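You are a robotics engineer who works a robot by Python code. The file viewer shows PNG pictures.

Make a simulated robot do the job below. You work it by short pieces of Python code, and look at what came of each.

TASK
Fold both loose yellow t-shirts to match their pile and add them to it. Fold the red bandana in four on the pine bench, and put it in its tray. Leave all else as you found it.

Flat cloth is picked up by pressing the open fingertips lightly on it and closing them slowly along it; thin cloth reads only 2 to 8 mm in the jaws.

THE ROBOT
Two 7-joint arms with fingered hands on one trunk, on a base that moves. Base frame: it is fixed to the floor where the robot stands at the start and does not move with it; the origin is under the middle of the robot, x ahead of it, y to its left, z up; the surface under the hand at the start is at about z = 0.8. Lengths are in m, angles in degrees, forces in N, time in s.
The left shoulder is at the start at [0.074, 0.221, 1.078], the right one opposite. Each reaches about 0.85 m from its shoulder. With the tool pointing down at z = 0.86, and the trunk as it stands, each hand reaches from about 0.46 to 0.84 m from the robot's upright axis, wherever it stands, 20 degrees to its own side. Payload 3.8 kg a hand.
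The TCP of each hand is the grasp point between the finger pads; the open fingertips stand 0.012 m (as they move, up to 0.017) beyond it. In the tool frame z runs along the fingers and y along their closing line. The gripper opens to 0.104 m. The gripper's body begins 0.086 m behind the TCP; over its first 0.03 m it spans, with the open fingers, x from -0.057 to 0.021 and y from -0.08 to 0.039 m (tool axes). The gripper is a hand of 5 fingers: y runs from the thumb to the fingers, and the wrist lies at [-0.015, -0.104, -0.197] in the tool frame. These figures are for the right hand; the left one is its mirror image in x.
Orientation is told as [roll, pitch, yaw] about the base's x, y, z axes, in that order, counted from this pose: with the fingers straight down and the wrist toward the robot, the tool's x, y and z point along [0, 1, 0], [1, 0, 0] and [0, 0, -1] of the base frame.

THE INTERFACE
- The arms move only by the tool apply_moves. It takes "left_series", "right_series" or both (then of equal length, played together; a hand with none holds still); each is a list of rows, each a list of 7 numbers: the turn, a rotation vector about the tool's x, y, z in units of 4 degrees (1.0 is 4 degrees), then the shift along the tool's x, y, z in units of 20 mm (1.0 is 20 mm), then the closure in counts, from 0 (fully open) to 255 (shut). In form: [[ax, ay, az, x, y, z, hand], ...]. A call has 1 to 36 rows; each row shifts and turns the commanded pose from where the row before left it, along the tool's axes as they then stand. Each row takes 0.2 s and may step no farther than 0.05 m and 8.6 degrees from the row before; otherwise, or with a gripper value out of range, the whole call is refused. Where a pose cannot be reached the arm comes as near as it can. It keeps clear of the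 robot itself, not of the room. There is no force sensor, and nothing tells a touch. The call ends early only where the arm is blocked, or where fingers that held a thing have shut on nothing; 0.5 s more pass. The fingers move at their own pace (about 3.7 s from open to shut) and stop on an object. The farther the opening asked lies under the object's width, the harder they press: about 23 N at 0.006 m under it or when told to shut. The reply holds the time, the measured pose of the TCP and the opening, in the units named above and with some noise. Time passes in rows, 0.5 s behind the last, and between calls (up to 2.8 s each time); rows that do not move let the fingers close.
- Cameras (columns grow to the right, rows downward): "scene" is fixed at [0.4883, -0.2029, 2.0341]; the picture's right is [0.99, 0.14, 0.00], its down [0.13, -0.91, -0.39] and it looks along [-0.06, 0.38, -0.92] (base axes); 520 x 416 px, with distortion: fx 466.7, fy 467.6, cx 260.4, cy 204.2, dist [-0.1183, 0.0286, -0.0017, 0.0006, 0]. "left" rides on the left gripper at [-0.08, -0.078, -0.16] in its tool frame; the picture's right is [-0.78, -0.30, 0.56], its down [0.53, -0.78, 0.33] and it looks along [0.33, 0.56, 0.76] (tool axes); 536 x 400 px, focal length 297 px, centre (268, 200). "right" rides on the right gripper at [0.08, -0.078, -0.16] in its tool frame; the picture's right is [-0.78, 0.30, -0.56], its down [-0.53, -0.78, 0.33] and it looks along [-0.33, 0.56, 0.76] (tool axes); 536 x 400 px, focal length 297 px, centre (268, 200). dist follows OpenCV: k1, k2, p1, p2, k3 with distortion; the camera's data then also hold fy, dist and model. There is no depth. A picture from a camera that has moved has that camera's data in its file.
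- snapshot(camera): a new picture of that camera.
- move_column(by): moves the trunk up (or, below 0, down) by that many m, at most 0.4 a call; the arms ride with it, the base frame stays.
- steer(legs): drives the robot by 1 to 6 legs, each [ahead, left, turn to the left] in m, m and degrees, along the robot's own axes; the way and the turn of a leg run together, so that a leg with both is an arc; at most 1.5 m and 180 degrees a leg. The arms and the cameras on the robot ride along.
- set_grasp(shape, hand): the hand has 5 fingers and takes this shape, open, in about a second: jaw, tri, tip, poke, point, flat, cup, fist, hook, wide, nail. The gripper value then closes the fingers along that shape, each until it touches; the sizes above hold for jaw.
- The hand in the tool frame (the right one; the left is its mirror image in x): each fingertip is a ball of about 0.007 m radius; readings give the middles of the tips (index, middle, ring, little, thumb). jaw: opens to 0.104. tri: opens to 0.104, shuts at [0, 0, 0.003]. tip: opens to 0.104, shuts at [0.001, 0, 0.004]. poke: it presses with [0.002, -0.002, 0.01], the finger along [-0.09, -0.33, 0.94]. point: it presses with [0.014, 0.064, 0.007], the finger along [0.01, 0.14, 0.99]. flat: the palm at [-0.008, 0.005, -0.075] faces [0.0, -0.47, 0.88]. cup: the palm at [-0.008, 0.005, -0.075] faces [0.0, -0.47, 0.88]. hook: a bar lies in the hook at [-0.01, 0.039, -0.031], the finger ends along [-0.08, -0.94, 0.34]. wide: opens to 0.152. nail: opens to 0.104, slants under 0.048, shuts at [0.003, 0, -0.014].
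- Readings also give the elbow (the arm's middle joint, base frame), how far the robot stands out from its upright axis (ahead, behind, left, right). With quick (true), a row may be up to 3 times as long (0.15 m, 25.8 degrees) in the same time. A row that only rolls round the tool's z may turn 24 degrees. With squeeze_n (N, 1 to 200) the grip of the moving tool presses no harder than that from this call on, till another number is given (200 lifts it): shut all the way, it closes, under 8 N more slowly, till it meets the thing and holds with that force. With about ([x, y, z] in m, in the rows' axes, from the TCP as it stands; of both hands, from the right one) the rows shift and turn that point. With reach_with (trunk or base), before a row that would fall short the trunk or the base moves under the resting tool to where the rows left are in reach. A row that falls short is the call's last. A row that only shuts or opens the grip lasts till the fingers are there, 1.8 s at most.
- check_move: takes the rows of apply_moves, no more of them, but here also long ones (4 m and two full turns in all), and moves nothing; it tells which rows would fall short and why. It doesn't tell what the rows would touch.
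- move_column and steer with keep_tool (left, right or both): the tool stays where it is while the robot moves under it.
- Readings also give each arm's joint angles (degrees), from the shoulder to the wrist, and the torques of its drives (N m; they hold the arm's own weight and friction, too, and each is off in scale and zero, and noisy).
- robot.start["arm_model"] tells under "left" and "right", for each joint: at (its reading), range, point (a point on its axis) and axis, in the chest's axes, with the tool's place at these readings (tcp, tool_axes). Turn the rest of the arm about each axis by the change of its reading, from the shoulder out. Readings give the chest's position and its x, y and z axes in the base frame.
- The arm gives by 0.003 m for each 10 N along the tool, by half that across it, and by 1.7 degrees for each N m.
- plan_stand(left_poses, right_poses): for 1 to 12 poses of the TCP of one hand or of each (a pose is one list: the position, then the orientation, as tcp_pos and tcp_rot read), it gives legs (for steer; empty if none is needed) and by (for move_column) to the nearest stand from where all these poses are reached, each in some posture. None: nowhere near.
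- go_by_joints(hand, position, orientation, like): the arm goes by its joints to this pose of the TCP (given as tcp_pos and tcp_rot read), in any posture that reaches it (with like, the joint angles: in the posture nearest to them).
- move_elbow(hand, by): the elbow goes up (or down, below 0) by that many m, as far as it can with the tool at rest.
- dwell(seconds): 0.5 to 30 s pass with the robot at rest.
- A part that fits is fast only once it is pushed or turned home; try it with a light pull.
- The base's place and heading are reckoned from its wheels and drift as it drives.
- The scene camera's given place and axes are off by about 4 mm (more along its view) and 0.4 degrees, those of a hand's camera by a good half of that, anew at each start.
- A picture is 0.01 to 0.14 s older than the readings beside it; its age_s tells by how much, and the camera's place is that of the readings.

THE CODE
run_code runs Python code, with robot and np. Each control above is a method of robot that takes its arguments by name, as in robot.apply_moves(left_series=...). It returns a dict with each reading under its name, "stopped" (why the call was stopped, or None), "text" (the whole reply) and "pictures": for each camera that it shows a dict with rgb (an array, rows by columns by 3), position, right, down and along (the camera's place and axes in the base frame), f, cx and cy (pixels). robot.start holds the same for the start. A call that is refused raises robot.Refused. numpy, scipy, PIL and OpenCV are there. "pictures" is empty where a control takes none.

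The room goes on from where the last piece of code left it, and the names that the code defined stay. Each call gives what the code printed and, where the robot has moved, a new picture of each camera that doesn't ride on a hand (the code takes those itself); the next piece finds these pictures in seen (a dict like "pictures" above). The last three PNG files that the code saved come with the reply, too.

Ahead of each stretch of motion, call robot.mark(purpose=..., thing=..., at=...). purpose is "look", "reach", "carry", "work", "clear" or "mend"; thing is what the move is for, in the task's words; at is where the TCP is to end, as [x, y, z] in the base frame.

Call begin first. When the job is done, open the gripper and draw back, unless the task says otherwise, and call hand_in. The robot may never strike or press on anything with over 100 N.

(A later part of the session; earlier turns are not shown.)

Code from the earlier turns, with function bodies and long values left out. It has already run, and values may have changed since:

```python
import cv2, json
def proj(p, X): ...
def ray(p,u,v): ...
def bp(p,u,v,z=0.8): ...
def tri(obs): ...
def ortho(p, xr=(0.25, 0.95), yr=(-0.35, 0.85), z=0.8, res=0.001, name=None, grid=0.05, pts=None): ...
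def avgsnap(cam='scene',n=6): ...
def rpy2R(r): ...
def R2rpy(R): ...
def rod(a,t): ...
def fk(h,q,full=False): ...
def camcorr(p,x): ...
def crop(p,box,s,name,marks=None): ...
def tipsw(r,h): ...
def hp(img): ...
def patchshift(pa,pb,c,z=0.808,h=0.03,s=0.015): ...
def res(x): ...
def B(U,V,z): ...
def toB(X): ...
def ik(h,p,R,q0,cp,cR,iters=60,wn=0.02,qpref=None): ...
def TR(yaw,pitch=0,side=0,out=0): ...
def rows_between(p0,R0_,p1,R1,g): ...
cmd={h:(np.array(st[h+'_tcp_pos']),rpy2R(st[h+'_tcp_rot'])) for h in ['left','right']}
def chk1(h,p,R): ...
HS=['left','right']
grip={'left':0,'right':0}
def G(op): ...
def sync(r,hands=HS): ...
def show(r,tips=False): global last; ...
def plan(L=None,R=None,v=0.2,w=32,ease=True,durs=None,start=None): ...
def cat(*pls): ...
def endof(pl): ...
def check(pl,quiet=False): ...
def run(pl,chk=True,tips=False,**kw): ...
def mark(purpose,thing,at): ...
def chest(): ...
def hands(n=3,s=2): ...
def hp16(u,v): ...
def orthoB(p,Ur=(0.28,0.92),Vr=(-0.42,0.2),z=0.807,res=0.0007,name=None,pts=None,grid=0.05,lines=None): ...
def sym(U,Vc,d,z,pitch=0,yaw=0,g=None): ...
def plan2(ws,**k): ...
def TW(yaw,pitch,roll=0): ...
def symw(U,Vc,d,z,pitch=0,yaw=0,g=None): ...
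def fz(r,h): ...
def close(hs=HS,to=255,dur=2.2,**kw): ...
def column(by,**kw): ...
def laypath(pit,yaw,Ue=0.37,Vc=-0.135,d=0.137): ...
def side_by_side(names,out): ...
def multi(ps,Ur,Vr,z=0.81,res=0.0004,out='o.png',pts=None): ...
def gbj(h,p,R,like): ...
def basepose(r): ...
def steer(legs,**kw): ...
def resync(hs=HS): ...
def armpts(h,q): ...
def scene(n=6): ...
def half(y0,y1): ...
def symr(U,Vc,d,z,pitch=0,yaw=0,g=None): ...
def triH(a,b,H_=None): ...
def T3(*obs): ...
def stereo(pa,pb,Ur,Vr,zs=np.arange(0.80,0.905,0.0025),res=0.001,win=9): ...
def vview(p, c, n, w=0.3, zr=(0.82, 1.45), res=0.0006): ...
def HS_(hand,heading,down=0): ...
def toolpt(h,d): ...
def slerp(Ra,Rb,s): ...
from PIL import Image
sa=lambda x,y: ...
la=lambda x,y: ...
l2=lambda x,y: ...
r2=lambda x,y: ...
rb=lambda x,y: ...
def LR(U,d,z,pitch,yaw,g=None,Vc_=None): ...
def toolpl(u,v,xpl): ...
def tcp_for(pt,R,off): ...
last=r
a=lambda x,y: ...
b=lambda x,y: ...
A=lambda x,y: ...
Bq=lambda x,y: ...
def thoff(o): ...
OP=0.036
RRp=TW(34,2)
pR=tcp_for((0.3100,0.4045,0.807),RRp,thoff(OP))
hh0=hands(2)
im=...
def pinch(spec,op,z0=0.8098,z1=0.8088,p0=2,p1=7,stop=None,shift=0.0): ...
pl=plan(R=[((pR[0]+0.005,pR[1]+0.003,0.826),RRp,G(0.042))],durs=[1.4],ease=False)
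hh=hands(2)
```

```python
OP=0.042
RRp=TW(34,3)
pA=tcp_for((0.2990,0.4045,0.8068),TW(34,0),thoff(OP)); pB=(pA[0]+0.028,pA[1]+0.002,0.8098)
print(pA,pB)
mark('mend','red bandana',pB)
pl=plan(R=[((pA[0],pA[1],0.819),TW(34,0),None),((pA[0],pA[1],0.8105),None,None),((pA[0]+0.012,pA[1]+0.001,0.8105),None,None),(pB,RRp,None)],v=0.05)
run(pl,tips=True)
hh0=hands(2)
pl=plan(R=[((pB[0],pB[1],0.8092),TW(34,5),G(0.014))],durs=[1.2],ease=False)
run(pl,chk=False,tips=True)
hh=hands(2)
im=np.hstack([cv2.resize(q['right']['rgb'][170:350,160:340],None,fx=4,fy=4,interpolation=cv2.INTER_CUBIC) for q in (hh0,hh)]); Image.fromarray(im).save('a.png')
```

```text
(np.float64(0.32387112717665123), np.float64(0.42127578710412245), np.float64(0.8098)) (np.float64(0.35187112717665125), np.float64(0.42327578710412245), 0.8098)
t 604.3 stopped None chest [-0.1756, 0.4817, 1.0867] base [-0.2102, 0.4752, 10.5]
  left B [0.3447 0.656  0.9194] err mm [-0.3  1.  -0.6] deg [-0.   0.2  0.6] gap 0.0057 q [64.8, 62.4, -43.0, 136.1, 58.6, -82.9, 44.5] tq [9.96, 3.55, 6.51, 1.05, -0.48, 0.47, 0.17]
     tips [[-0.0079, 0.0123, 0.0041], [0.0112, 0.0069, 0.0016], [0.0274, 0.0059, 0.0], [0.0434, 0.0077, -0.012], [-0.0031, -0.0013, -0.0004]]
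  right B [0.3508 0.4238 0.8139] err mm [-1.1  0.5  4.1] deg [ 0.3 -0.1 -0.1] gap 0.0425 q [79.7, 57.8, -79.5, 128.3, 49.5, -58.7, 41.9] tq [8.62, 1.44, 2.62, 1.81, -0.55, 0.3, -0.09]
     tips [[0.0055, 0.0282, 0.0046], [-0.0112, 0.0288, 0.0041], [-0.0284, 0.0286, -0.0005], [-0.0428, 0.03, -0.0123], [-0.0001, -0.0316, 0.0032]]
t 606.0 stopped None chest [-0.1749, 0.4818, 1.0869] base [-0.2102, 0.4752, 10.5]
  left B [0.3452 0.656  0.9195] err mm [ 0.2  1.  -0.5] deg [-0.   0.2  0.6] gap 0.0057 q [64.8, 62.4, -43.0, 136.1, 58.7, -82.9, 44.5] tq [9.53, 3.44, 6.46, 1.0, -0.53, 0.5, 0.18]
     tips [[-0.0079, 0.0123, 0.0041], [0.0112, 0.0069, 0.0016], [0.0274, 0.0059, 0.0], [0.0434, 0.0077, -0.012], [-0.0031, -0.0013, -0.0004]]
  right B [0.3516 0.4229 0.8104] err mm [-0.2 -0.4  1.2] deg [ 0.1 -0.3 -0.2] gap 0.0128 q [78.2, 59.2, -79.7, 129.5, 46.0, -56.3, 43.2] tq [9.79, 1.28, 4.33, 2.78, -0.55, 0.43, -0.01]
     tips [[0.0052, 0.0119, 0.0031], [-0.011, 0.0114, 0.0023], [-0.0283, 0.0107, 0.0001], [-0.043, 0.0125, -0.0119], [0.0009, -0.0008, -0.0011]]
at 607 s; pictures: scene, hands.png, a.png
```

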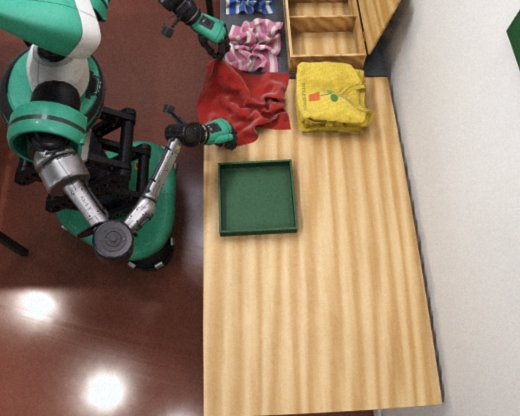

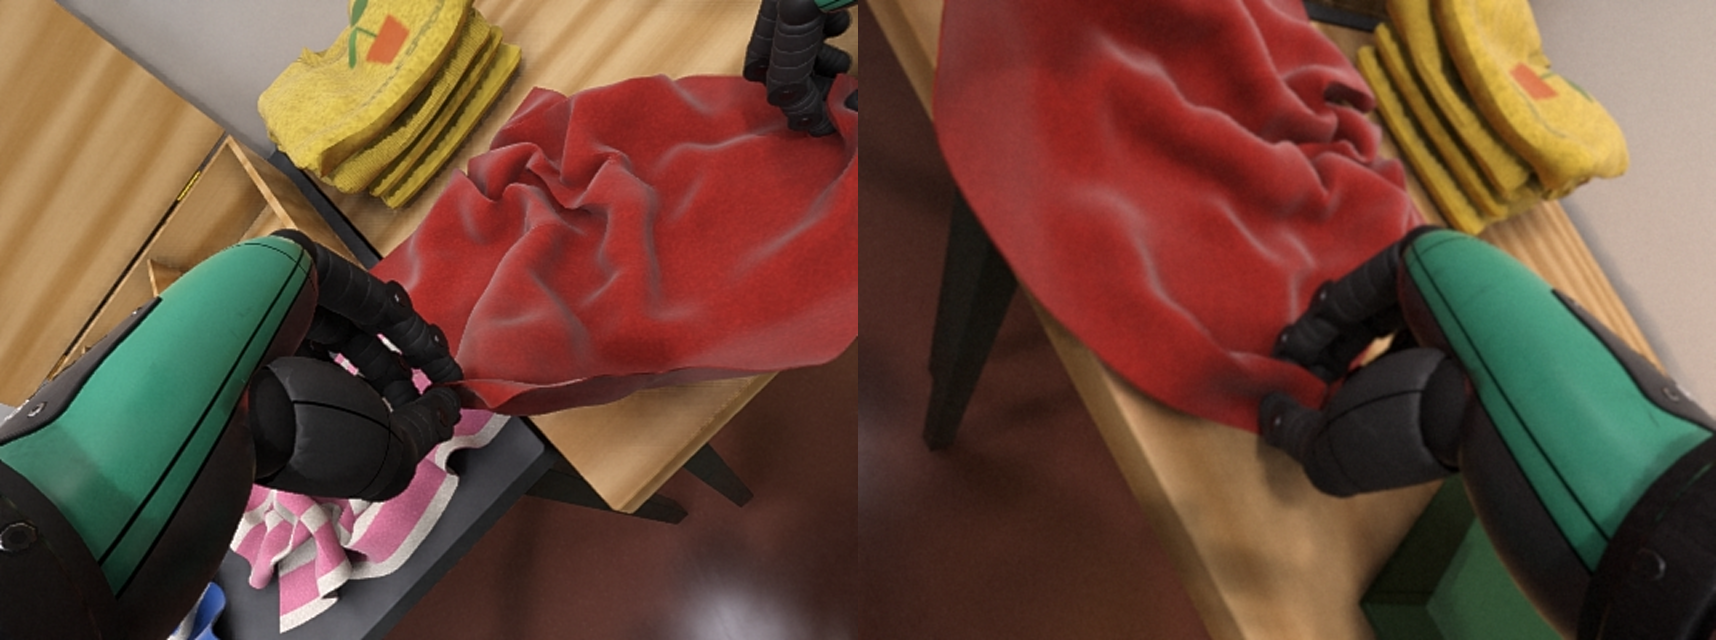

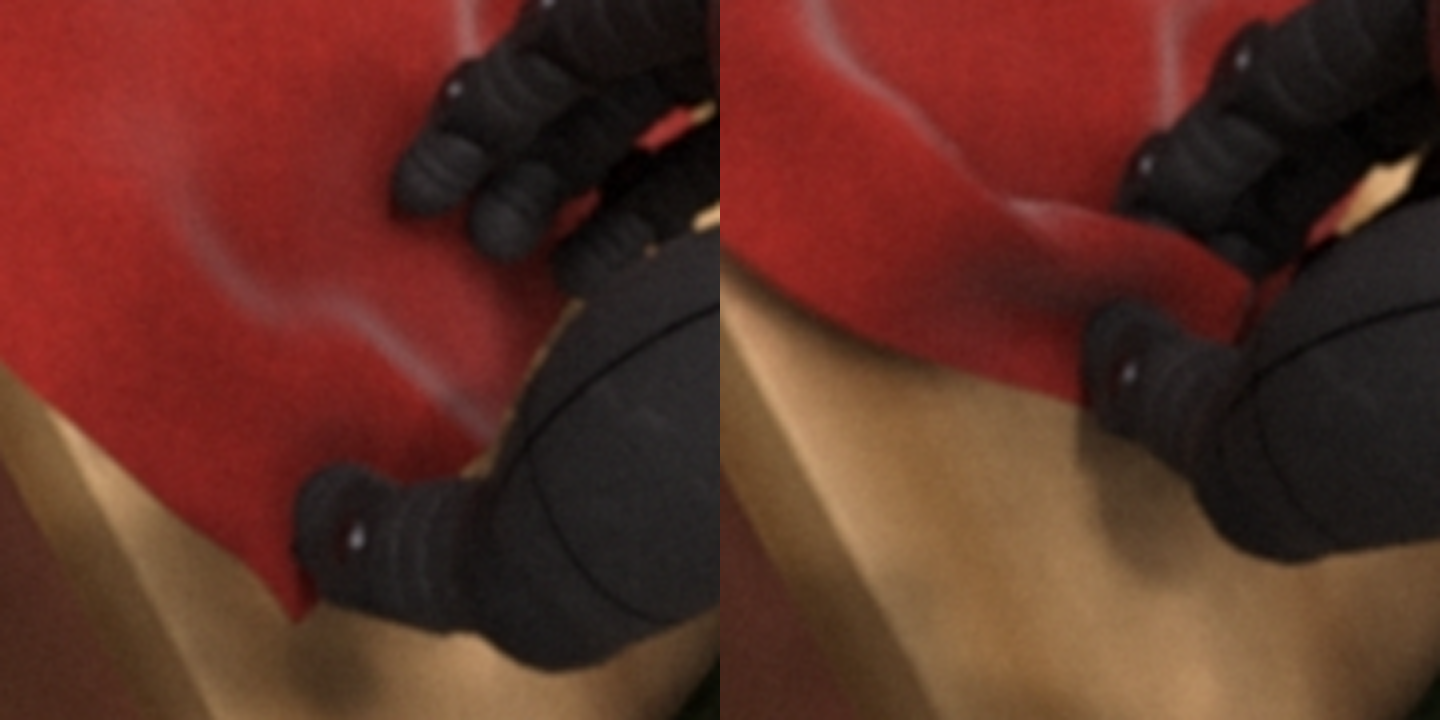

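```python
pl=plan(R=[((pB[0],pB[1],0.8088),TW(34,8),255)],durs=[0.6],ease=False)
for r_ in pl['right']['rows']: r_[6]=255
run(pl,chk=False,tips=True)
hh0=hands(2)
mark('carry','red bandana',(0.36,0.39,0.92))
pl=plan(L=[((0.35,0.66,0.93),None,None),((0.36,0.665,0.94),None,None)],R=[((pB[0],0.418,0.85),None,None),((0.36,0.39,0.94),TW(28,5),None)],v=0.12)
run(pl,tips=True)
hh=hands(2); s=scene(3)
crop(s,(150,20,330,180),6,'c.png')
```

```text
t 608.0 stopped None chest [-0.1748, 0.4819, 1.0869] base [-0.2101, 0.4752, 10.5]
  left B [0.3454 0.6557 0.9191] err mm [ 0.4  0.7 -0.9] deg [-0.   0.2  0.6] gap 0.0057 q [64.8, 62.4, -43.0, 136.1, 58.7, -83.0, 44.5] tq [9.83, 3.42, 6.42, 1.01, -0.53, 0.51, 0.18]
     tips [[-0.0079, 0.0123, 0.0041], [0.0112, 0.0069, 0.0016], [0.0274, 0.0059, 0.0], [0.0434, 0.0077, -0.012], [-0.0031, -0.0013, -0.0004]]
  right B [0.3516 0.4228 0.8106] err mm [-0.3 -0.5  1.8] deg [-0.   0.  -0.1] gap 0.0044 q [76.4, 61.0, -79.5, 130.9, 42.2, -53.1, 44.9] tq [9.03, 1.53, 3.7, 3.05, -0.32, 0.35, -0.01]
     tips [[0.0063, 0.0092, 0.0036], [-0.0109, 0.0078, 0.0021], [-0.027, 0.005, 0.0005], [-0.0429, 0.0066, -0.0118], [-0.0013, -0.001, -0.0005]]
t 610.2 stopped None chest [-0.1747, 0.4819, 1.0871] base [-0.2102, 0.4752, 10.5]
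  left B [0.3605 0.6658 0.939 ] err mm [ 0.5  0.8 -1. ] deg [-0.   0.3  0.6] gap 0.0057 q [67.4, 61.5, -41.3, 132.4, 61.9, -84.3, 41.2] tq [10.1, 3.15, 6.58, 1.01, -0.52, 0.55, 0.21]
     tips [[-0.0079, 0.0123, 0.0041], [0.0109, 0.006, 0.0024], [0.0274, 0.0059, 0.0], [0.0434, 0.0077, -0.012], [-0.0031, -0.0013, -0.0004]]
  right B [0.3605 0.3898 0.9415] err mm [ 0.5 -0.2  1.5] deg [-0.1 -0.3  0.2] gap 0.0029 q [91.9, 63.1, -68.6, 131.5, 66.7, -69.6, 41.7] tq [10.68, 0.56, 5.14, 0.79, -0.57, 0.61, -0.02]
     tips [[0.0089, 0.0078, 0.0031], [-0.011, 0.0093, 0.0027], [-0.0274, 0.004, -0.0001], [-0.0434, 0.006, -0.0114], [0.0007, -0.0004, 0.0004]]
at 611 s; pictures: scene, hands.png, c.png
```

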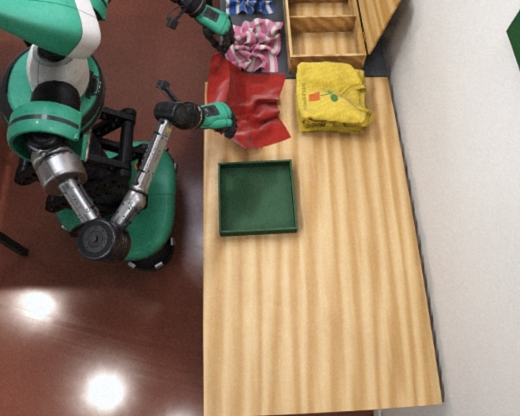

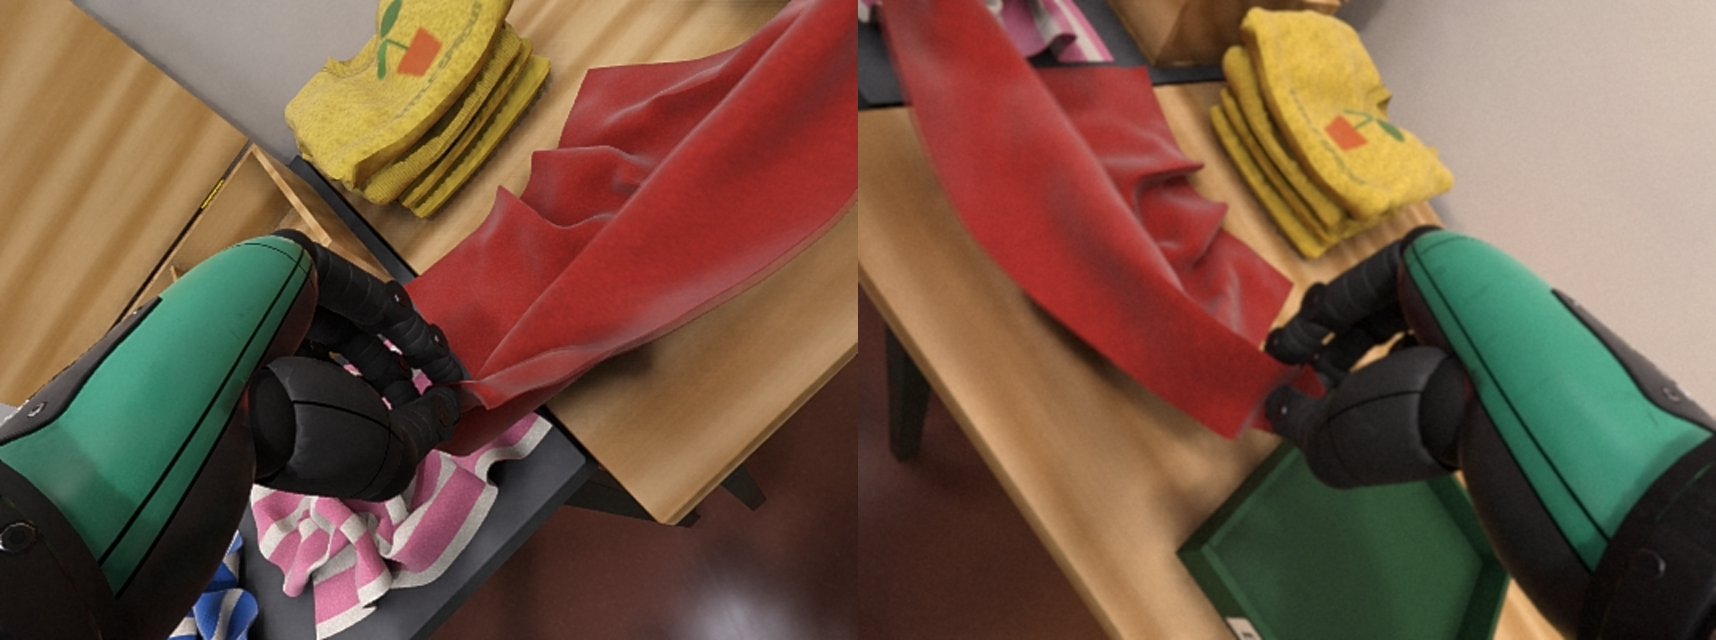

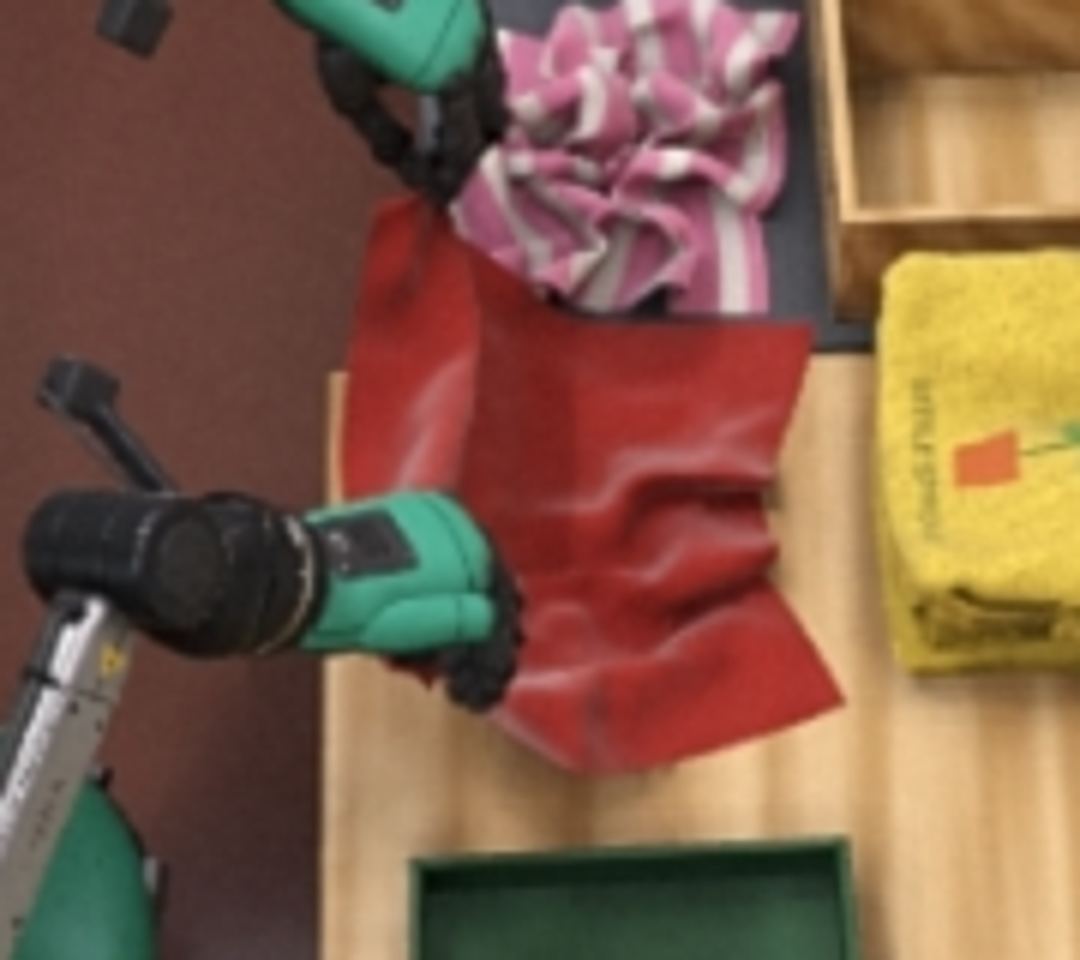

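```python
mark('carry','red bandana',(0.28,0.372,1.14))
l,r_=LR(0.28,0.146,0.98,-8,20,Vc_=0.515)
pl=plan(L=[l],R=[r_],v=0.12)
check(pl)
for h in HS:
    q,e=ik(h,pl[h]['p'][-1],pl[h]['R'][-1],last[h+'_joint angles'],*chest()); print(h,np.round(q),e,armpts(h,q))
```

```text
check 7 rows: every row is in reach
left [  75.   60.  -37.  138.   79. -101.   47.] 2.1066606836585858e-06 [[-0.041  0.727  1.078]
 [ 0.116  0.968  1.024]
 [ 0.214  0.701  1.19 ]]
right [100.  63. -64. 137.  84. -90.  52.] 1.7254781403716496e-06 [[-0.044  0.285  1.078]
 [ 0.109  0.035  1.085]
 [ 0.214  0.329  1.19 ]]
at 611 s; pictures: scene
```

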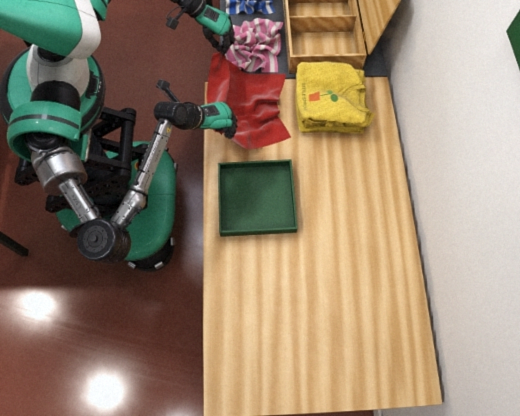

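```python
run(pl)
column(0.17); resync()
hh=hands(2); s=scene(3)
crop(s,(130,0,330,180),5,'c.png')
```

```text
t 612.9 stopped None chest [-0.1744, 0.4819, 1.0865] base [-0.2102, 0.4752, 10.5]
  left B [0.2799 0.6622 0.9792] err mm [-0.1  1.2 -0.8] deg [0.1 0.2 0.5] gap 0.0057 q [75.3, 59.7, -36.7, 137.9, 79.0, -100.9, 46.6] tq [9.7, 2.84, 5.7, -0.44, -0.36, 0.3, 0.16]
  right B [0.28   0.3691 0.981 ] err mm [0.  0.1 1. ] deg [-0.   0.1  0.2] gap 0.0026 q [101.7, 63.4, -64.4, 136.8, 84.4, -89.5, 52.3] tq [10.01, -0.85, 4.31, -0.89, -0.54, 0.29, 0.0]
t 615.7 stopped None chest [-0.2259, 0.4726, 1.2625] base [-0.2102, 0.4752, 10.5]
  left B [0.2812 0.6624 1.1482] err mm [ 1.2  1.4 -1.8] deg [-0.2  0.3  0.5] gap 0.0057 q [60.4, 52.6, -36.3, 128.9, 69.9, -101.3, 39.2] tq [11.07, 2.54, 6.35, 1.02, -0.28, 0.32, 0.2]
  right B [0.2805 0.3691 1.1492] err mm [ 0.5  0.1 -0.8] deg [0.1 0.2 0.1] gap 0.0026 q [71.1, 53.0, -48.3, 127.6, 72.6, -96.9, 44.1] tq [11.82, 0.56, 4.8, 0.89, -0.42, 0.38, 0.03]
[[0.9828, 0.1797, -0.042], [-0.1799, 0.9837, 0.0], [0.0414, 0.0076, 0.9991]] [-0.334, 0.123]
resync left [ 0.9  0.8 -0.3] vs measured [-0.3 -0.7  1.5]
resync right [0.1 0.1 1.1] vs measured [-0.5  0.   1.9]
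at 617 s; pictures: scene, hands.png, c.png
```

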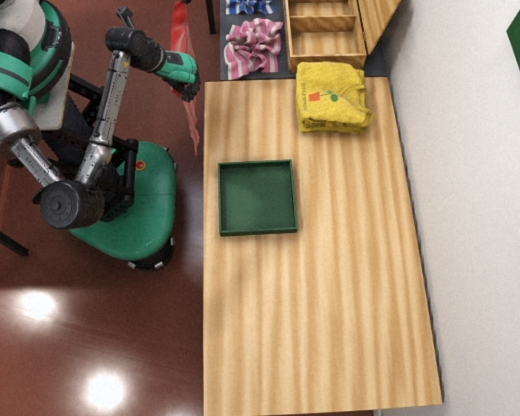

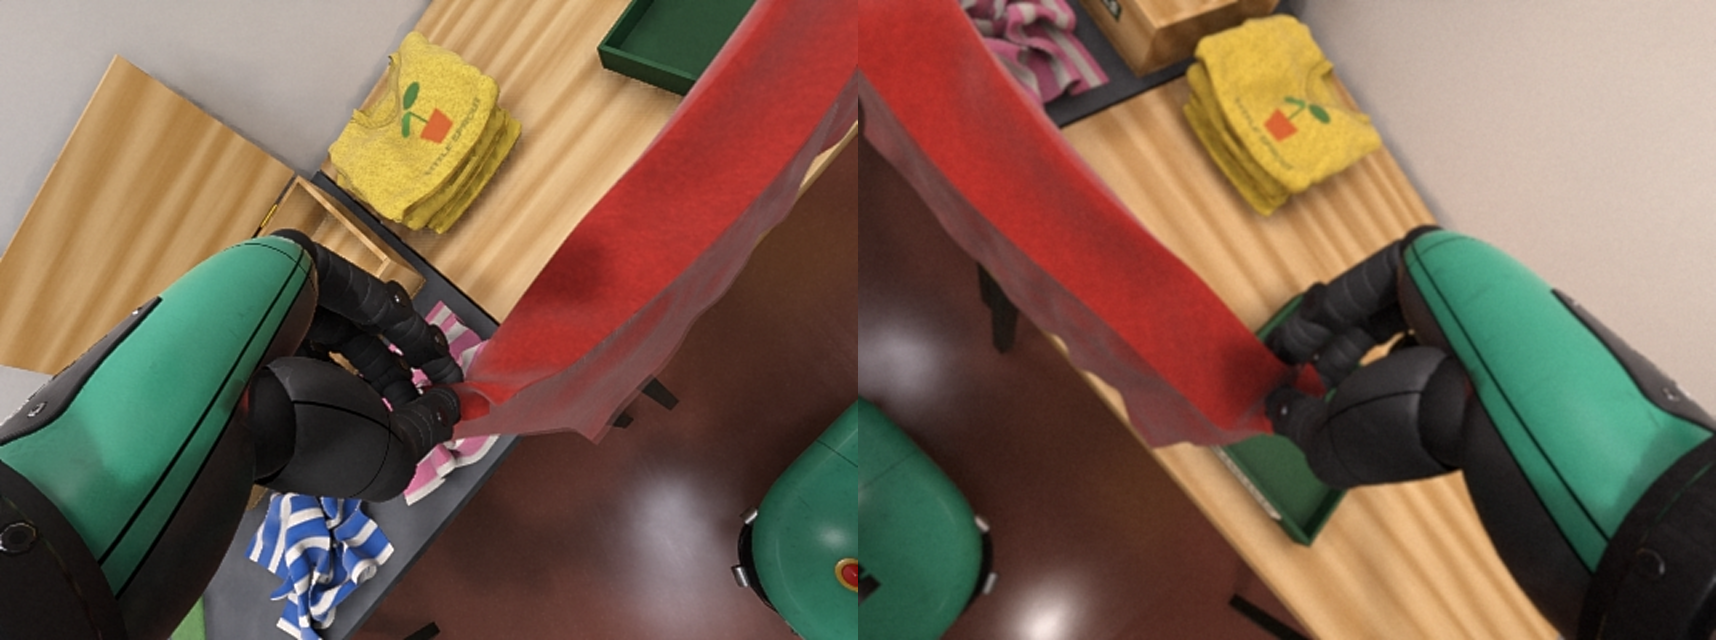

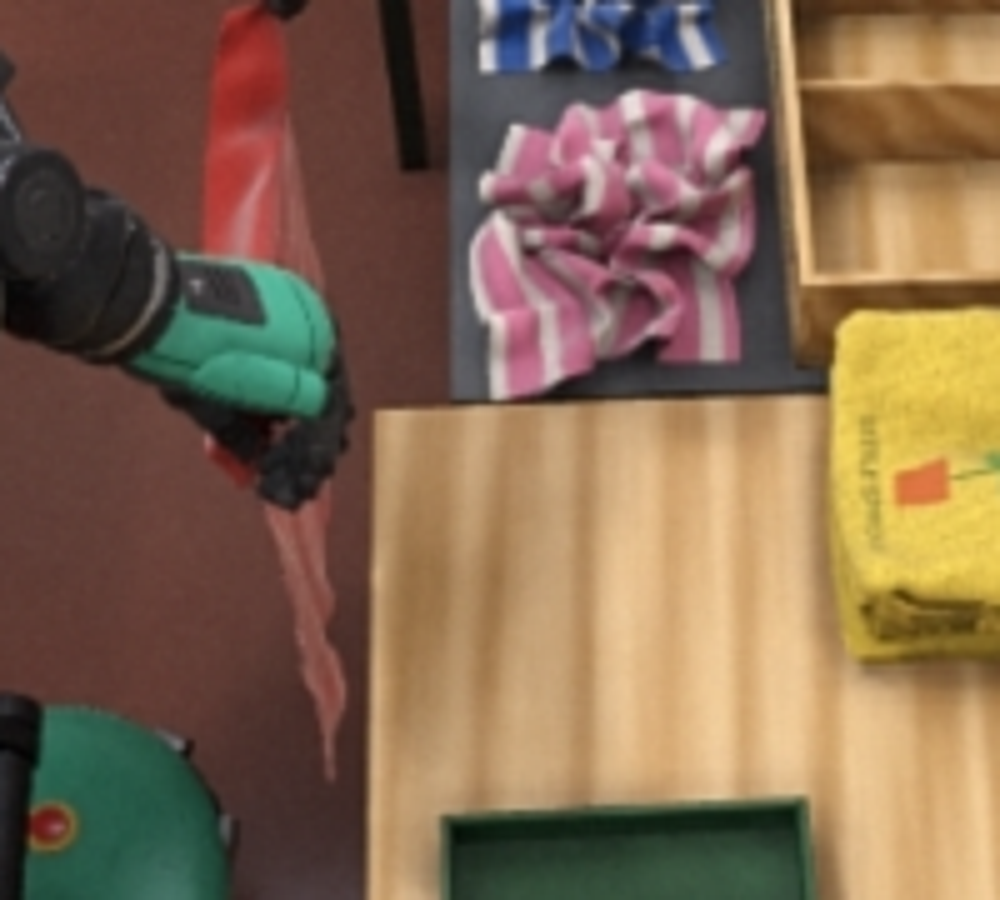

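```python
print('BR',T3((hh['right'],(1152-858)/1.6,447/1.6),(s,130+331/5,781/5)))
for z in (0.82,0.83,0.84):
    print(z,'BL',np.round(toB(bp(hh['left'],596/1.6-.5,442/1.6-.5,z)),4),'BR',np.round(toB(bp(hh['right'],(1152-858)/1.6-.5,447/1.6-.5,z)),4),np.round(toB(bp(s,130+331/5-.5,781/5-.5,z)),4))
mark('carry','red bandana',(0.28,-0.275,1.149))
steer([[-0.003,-0.635,0.25]]); resync()
hh=hands(2); s=scene(3)
crop(s,(60,150,330,416),4,'c.png')
```

```text
BR (array([0.29 , 0.341, 0.866]), [(np.float64(-0.0), np.float64(0.1)), (np.float64(0.0), np.float64(-0.0))])
0.82 BL [0.282  0.6778 0.82  ] BR [0.2994 0.333  0.82  ] [0.2842 0.3665 0.82  ]
0.83 BL [0.2804 0.6763 0.83  ] BR [0.2975 0.3349 0.83  ] [0.2855 0.361  0.83  ]
0.84 BL [0.2787 0.6749 0.84  ] BR [0.2956 0.3367 0.84  ] [0.2869 0.3555 0.84  ]
t 621.6 stopped None chest [-0.1153, -0.1638, 1.2622] base [-0.0976, -0.1607, 11.0]
  left B [0.2691 0.0208 1.1494] err mm [-2.3  1.3 -0.3] deg [-0.2  0.2  0.4] gap 0.0057 q [60.7, 52.5, -36.3, 128.8, 70.0, -101.5, 39.3] tq [11.2, 2.42, 5.98, 0.69, -0.41, 0.34, 0.17]
  right B [ 0.2721 -0.2717  1.1507] err mm [-1.1  1.5 -0.4] deg [ 0.   0.2 -0.1] gap 0.0026 q [71.3, 53.0, -48.3, 127.5, 72.7, -97.1, 44.2] tq [11.25, 1.24, 4.65, 1.15, -0.49, 0.55, 0.01]
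base in bench frame [-0.1259 -0.1397  0.    ] 0.2400000000000002
resync left [-2.2  1.7 -0. ] vs measured [0.1 0.4 0.3]
resync right [-1.   2.4 -0. ] vs measured [0.1 0.9 0.4]
at 622 s; pictures: scene, hands.png, c.png
```

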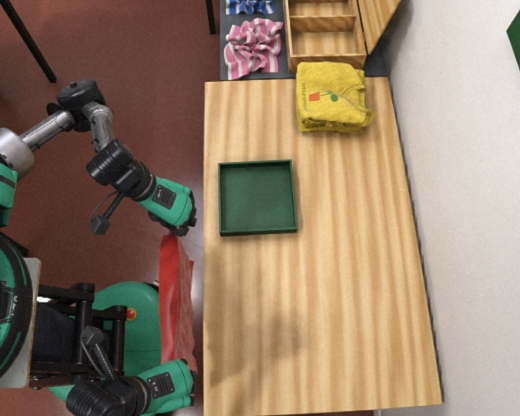

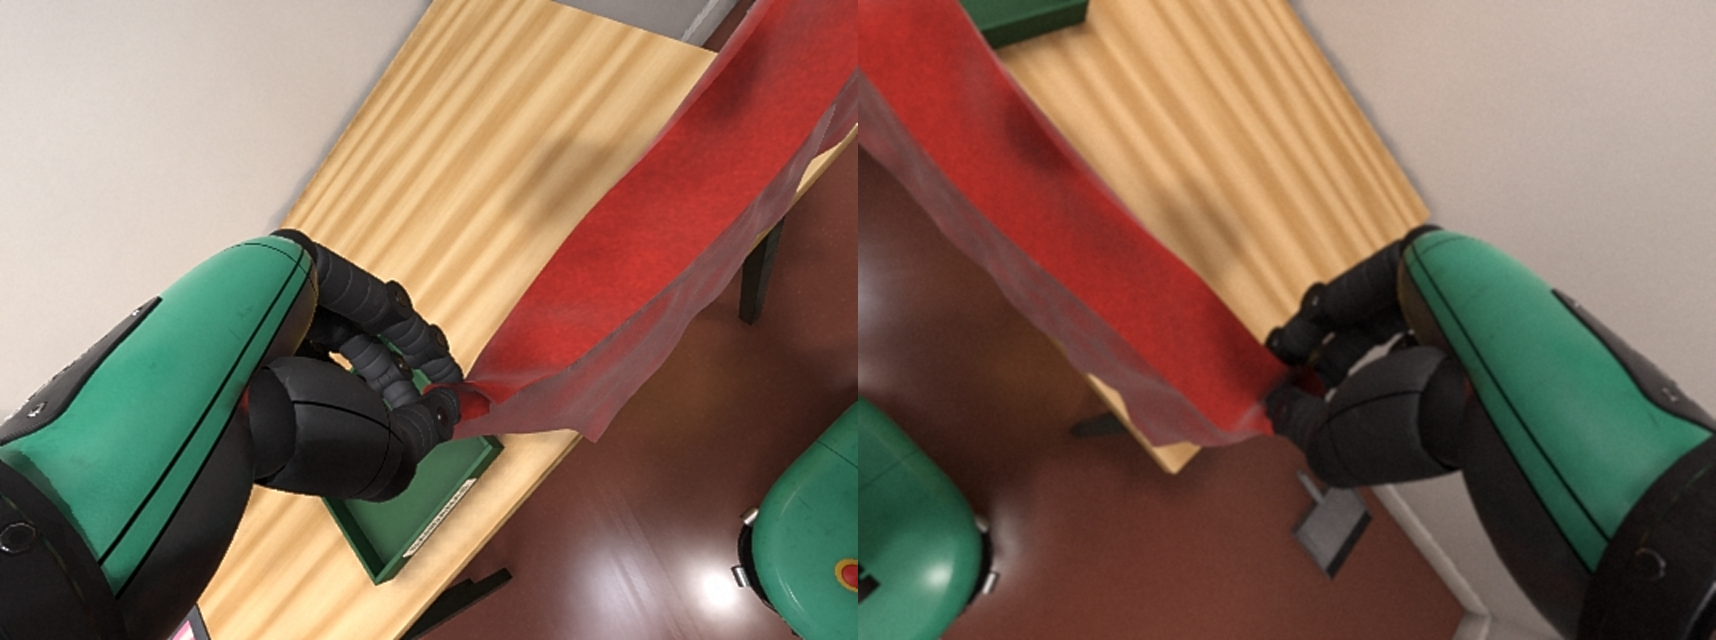

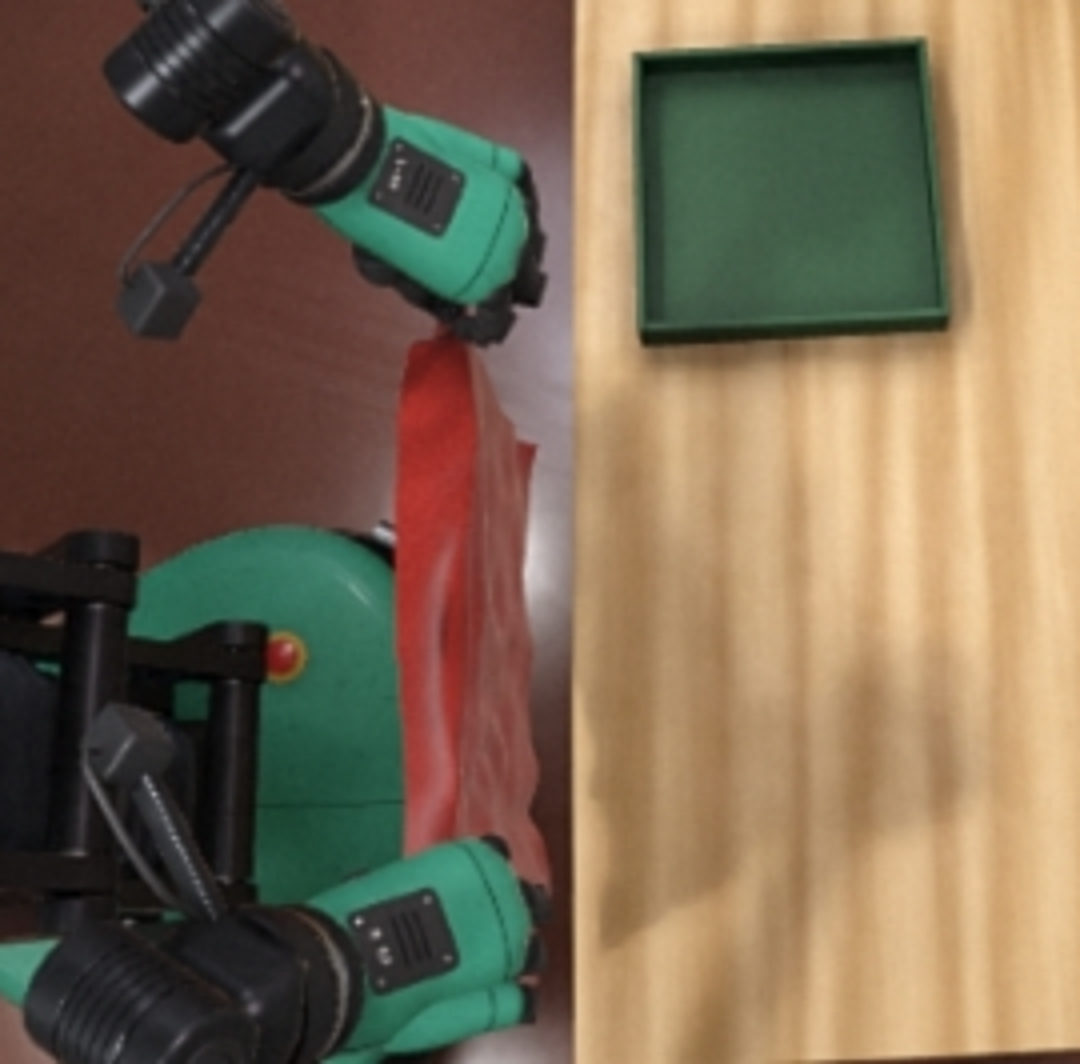

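```python
print('BL',T3((hh['left'],596/1.6,442/1.6),(s,60+537/4,150+445/4)))
for z in (0.85,): print('BR',np.round(toB(bp(hh['right'],(1152-858)/1.6-.5,447/1.6-.5,z)),4))
print('bench corner',np.round(toB(bp(hh['right'],(1170-858)/1.6-.5,473/1.6-.5,0.802)),4),'edge',np.round(toB(bp(hh['left'],560/1.6-.5,455/1.6-.5,0.802)),4))
q=avgsnap('left',8)
im=Image.fromarray(q['rgb']).crop((225,275,325,375)).resize((900,900),Image.BICUBIC).rotate(-49,Image.BICUBIC); im.save('a.png')
multi([s,hh['left'],hh['right']],(0.25,0.65),(-0.38,0.36),z=0.802,res=0.0012,out='o.png')
```

```text
BL (array([0.277, 0.046, 0.802]), [(np.float64(-4.1), np.float64(1.5)), (np.float64(-1.0), np.float64(2.4))])
BR [ 0.286  -0.3021  0.85  ]
bench corner [ 0.2921 -0.3446  0.802 ] edge [0.2916 0.0753 0.802 ]
at 622 s; pictures: a.png, o.png
```

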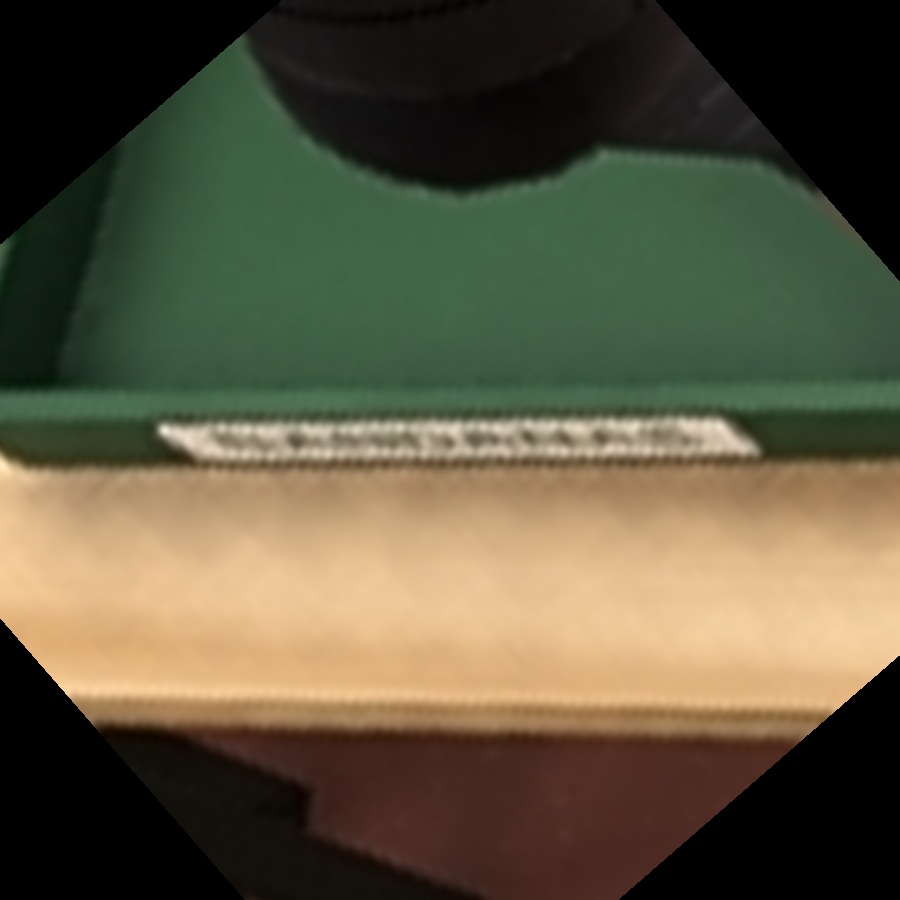

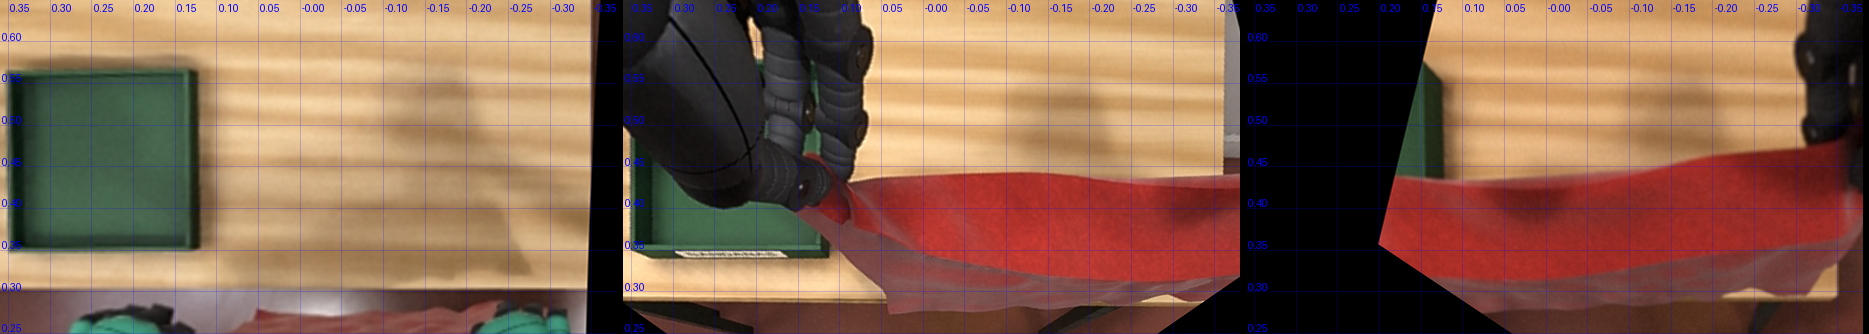

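```python
Vc=-0.133; D=0.149
mark('carry','red bandana',(0.26,Vc-D,0.98))
l,r_=LR(0.259,D,1.14,-12,20)
run(plan(L=[l],R=[r_],v=0.1))
column(-0.17); resync()
hh=hands(2); s=scene(3)
crop(s,(60,150,330,416),4,'c.png')
W=[LR(0.33,D,0.94,-8,20),LR(0.45,D,0.875,-3,18),LR(0.56,D,0.85,0,15),LR(0.62,D,0.845,0,15)]
pl=plan(L=[w[0] for w in W],R=[w[1] for w in W],v=0.13); check(pl)
for i in range(0,len(pl['left']['p']),4):
    for h in HS:
        q,e=ik(h,pl[h]['p'][i],pl[h]['R'][i],last[h+'_joint angles'],*chest()); print(i,h,np.round(q),armpts(h,q)[1])
```

```text
t 622.7 stopped None chest [-0.1157, -0.163, 1.2625] base [-0.0977, -0.1606, 11.0]
  left B [0.2585 0.0162 1.1394] err mm [-0.5  0.2 -0.6] deg [-0.1  0.2  0.4] gap 0.0055 q [64.0, 52.7, -41.3, 128.1, 72.9, -102.0, 41.0] tq [10.76, 2.66, 6.69, 0.74, -0.43, 0.39, 0.2]
  right B [ 0.2589 -0.2818  1.14  ] err mm [-0.1  0.2  0. ] deg [-0.3  0.  -0.3] gap 0.0026 q [70.2, 54.6, -48.3, 128.2, 75.1, -98.5, 44.0] tq [11.66, 0.71, 4.62, 1.07, -0.47, 0.27, 0.0]
t 625.4 stopped None chest [-0.0648, -0.1528, 1.0865] base [-0.0977, -0.1606, 11.0]
  left B [0.258  0.0165 0.9716] err mm [-1.   0.5  1.6] deg [-0.3  0.2  0.4] gap 0.0044 q [68.2, 50.7, -30.2, 137.4, 75.6, -110.9, 46.2] tq [9.48, 3.05, 4.85, -0.12, -0.45, 0.37, 0.09]
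  right B [ 0.2585 -0.2817  0.9712] err mm [-0.5  0.3  1.2] deg [-0.1  0.2 -0.3] gap 0.0026 q [70.9, 50.9, -33.5, 137.2, 76.3, -109.7, 48.7] tq [9.78, 1.94, 3.17, 0.65, -0.57, 0.45, -0.04]
[[0.957, 0.1863, -0.2222], [-0.1911, 0.9816, 0.0], [0.2181, 0.0425, 0.975]] [-0.163, 0.293]
resync left [-0.  -0.3 -0.2] vs measured [ 0.9 -0.8 -1.8]
resync right [-0.   0.2 -0.1] vs measured [ 0.5 -0.1 -1.3]
check 18 rows: every row is in reach
0 left [  68.   50.  -31.  137.   75. -111.   47.] [0.121 0.3   0.986]
0 right [  71.   51.  -34.  137.   76. -110.   49.] [ 0.129 -0.574  0.994]
4 left [  65.   49.  -34.  129.   65. -102.   38.] [0.12  0.295 0.974]
4 right [  68.   50.  -37.  129.   66. -101.   40.] [ 0.127 -0.57   0.981]
8 left [ 63.  45. -40. 115.  54. -90.  29.] [0.129 0.276 0.954]
8 right [ 65.  45. -43. 115.  54. -89.  32.] [ 0.135 -0.552  0.961]
12 left [ 67.  36. -44.  94.  47. -79.  23.] [0.158 0.239 0.949]
12 right [ 68.  37. -46.  95.  47. -78.  25.] [ 0.163 -0.515  0.954]
16 left [ 77.  22. -46.  63.  45. -69.  11.] [0.204 0.176 0.974]
16 right [ 78.  23. -49.  64.  46. -68.  13.] [ 0.207 -0.452  0.977]
at 627 s; pictures: scene, hands.png, c.png
```

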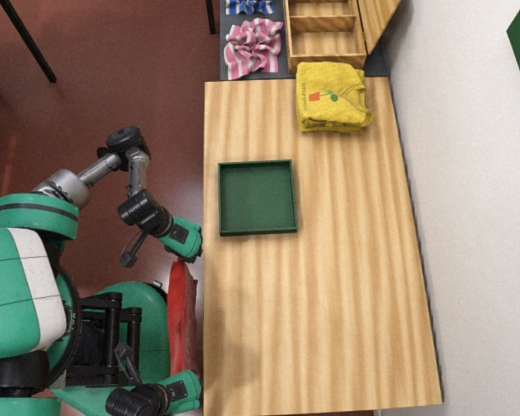

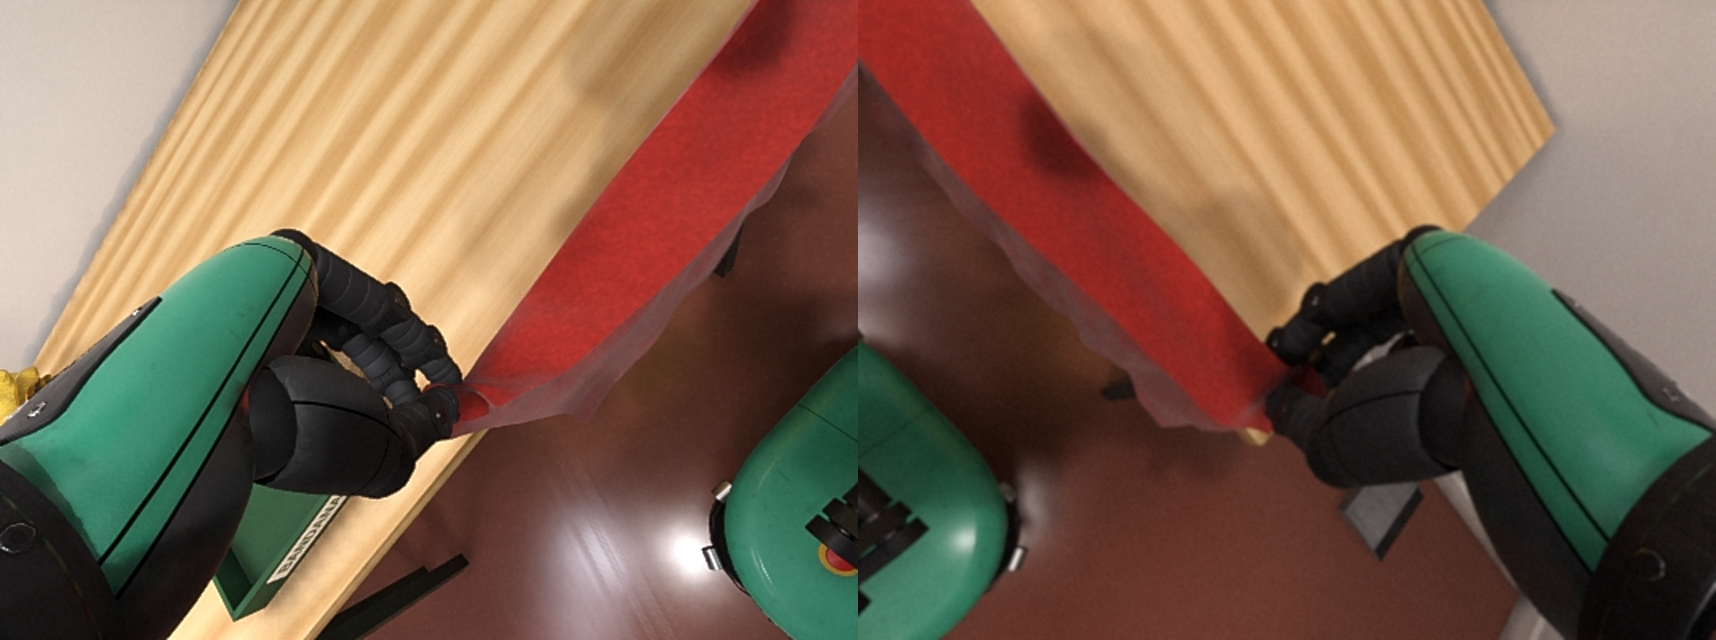

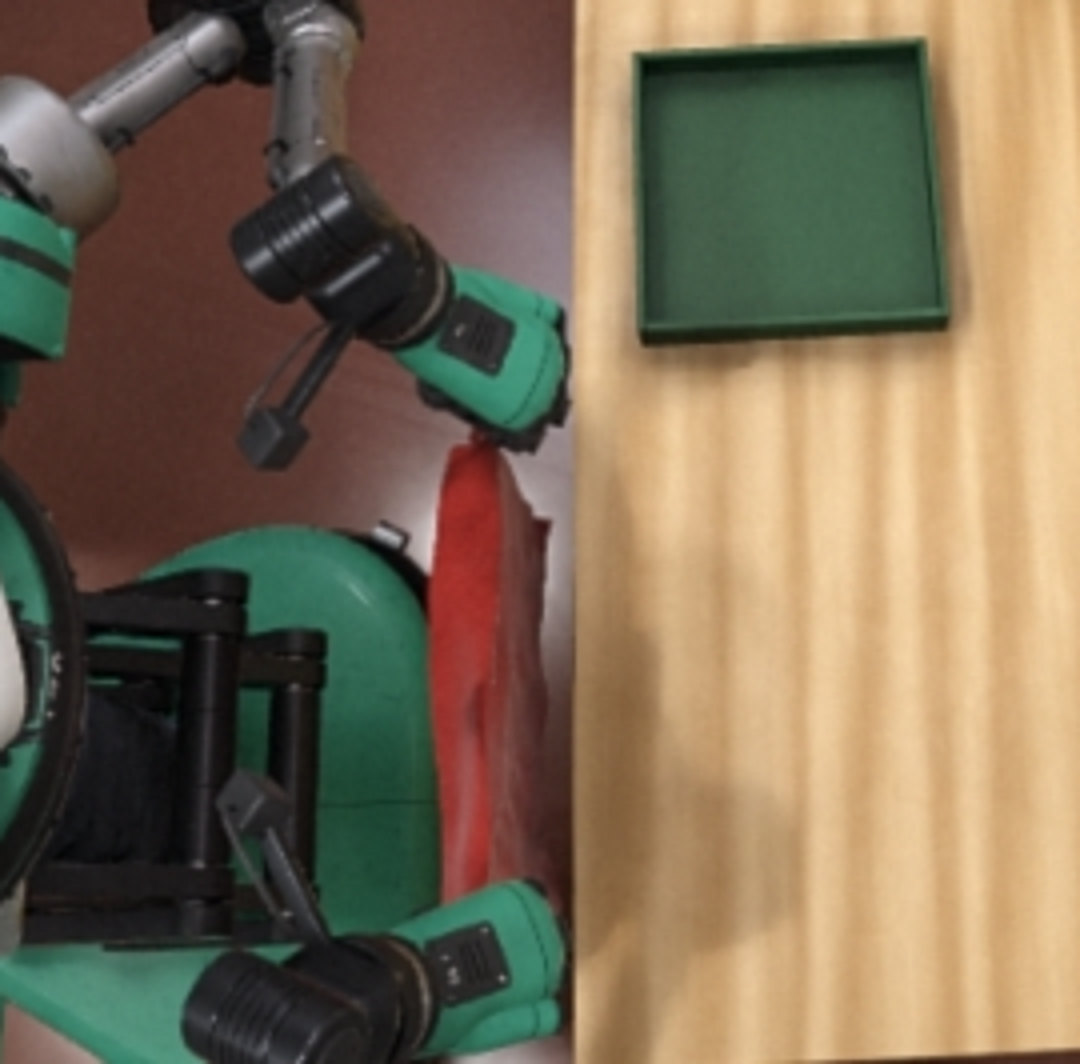

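```python
mark('carry','red bandana',(0.745,Vc-D,0.845))
run(pl)
steer([[0.125,0,-0.1]]); resync()
hh=hands(2); s=scene(5)
multi([s,hh['left'],hh['right']],(0.38,0.82),(-0.36,0.10),z=0.803,res=0.0008,out='o.png')
```

```text
t 630.7 stopped None chest [-0.0638, -0.1528, 1.0863] base [-0.0977, -0.1606, 11.0]
  left B [0.6204 0.0148 0.8462] err mm [ 0.4 -1.2  1.2] deg [-0.3 -0.   0.5] gap 0.0044 q [80.8, 19.8, -49.0, 55.0, 48.1, -65.5, 8.2] tq [17.95, 1.09, 5.15, 4.75, -0.24, 0.75, 0.21]
  right B [ 0.6199 -0.2811  0.845 ] err mm [-0.1  0.9  0. ] deg [ 0.   0.1 -0. ] gap 0.0026 q [81.4, 20.2, -51.2, 55.6, 48.9, -65.3, 10.6] tq [17.83, 0.57, 3.13, 5.9, -0.35, 0.87, 0.05]
t 632.9 stopped None chest [0.0626, -0.1287, 1.0861] base [0.0253, -0.138, 10.8]
  left B [0.7495 0.0122 0.8454] err mm [ 3.9 -0.4  0.4] deg [-0.3 -0.   0.4] gap 0.0044 q [80.8, 19.8, -49.0, 55.1, 48.1, -65.5, 8.3] tq [18.06, 1.22, 5.03, 4.55, -0.14, 0.62, 0.16]
  right B [ 0.7475 -0.2833  0.8441] err mm [ 3.   2.  -0.9] deg [ 0.   0.1 -0. ] gap 0.0026 q [81.4, 20.3, -51.3, 55.6, 48.9, -65.3, 10.7] tq [18.4, 0.57, 3.32, 5.56, -0.23, 0.73, 0.0]
base in bench frame [-0.0009 -0.1403  0.    ] 0.040000000000000924
resync left [ 3.3 -1.3  0.9] vs measured [-0.6 -0.9  0.5]
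resync right [2.5 2.  0.1] vs measured [-0.5 -0.1  1. ]
at 633 s; pictures: scene, hands.png, o.png
```

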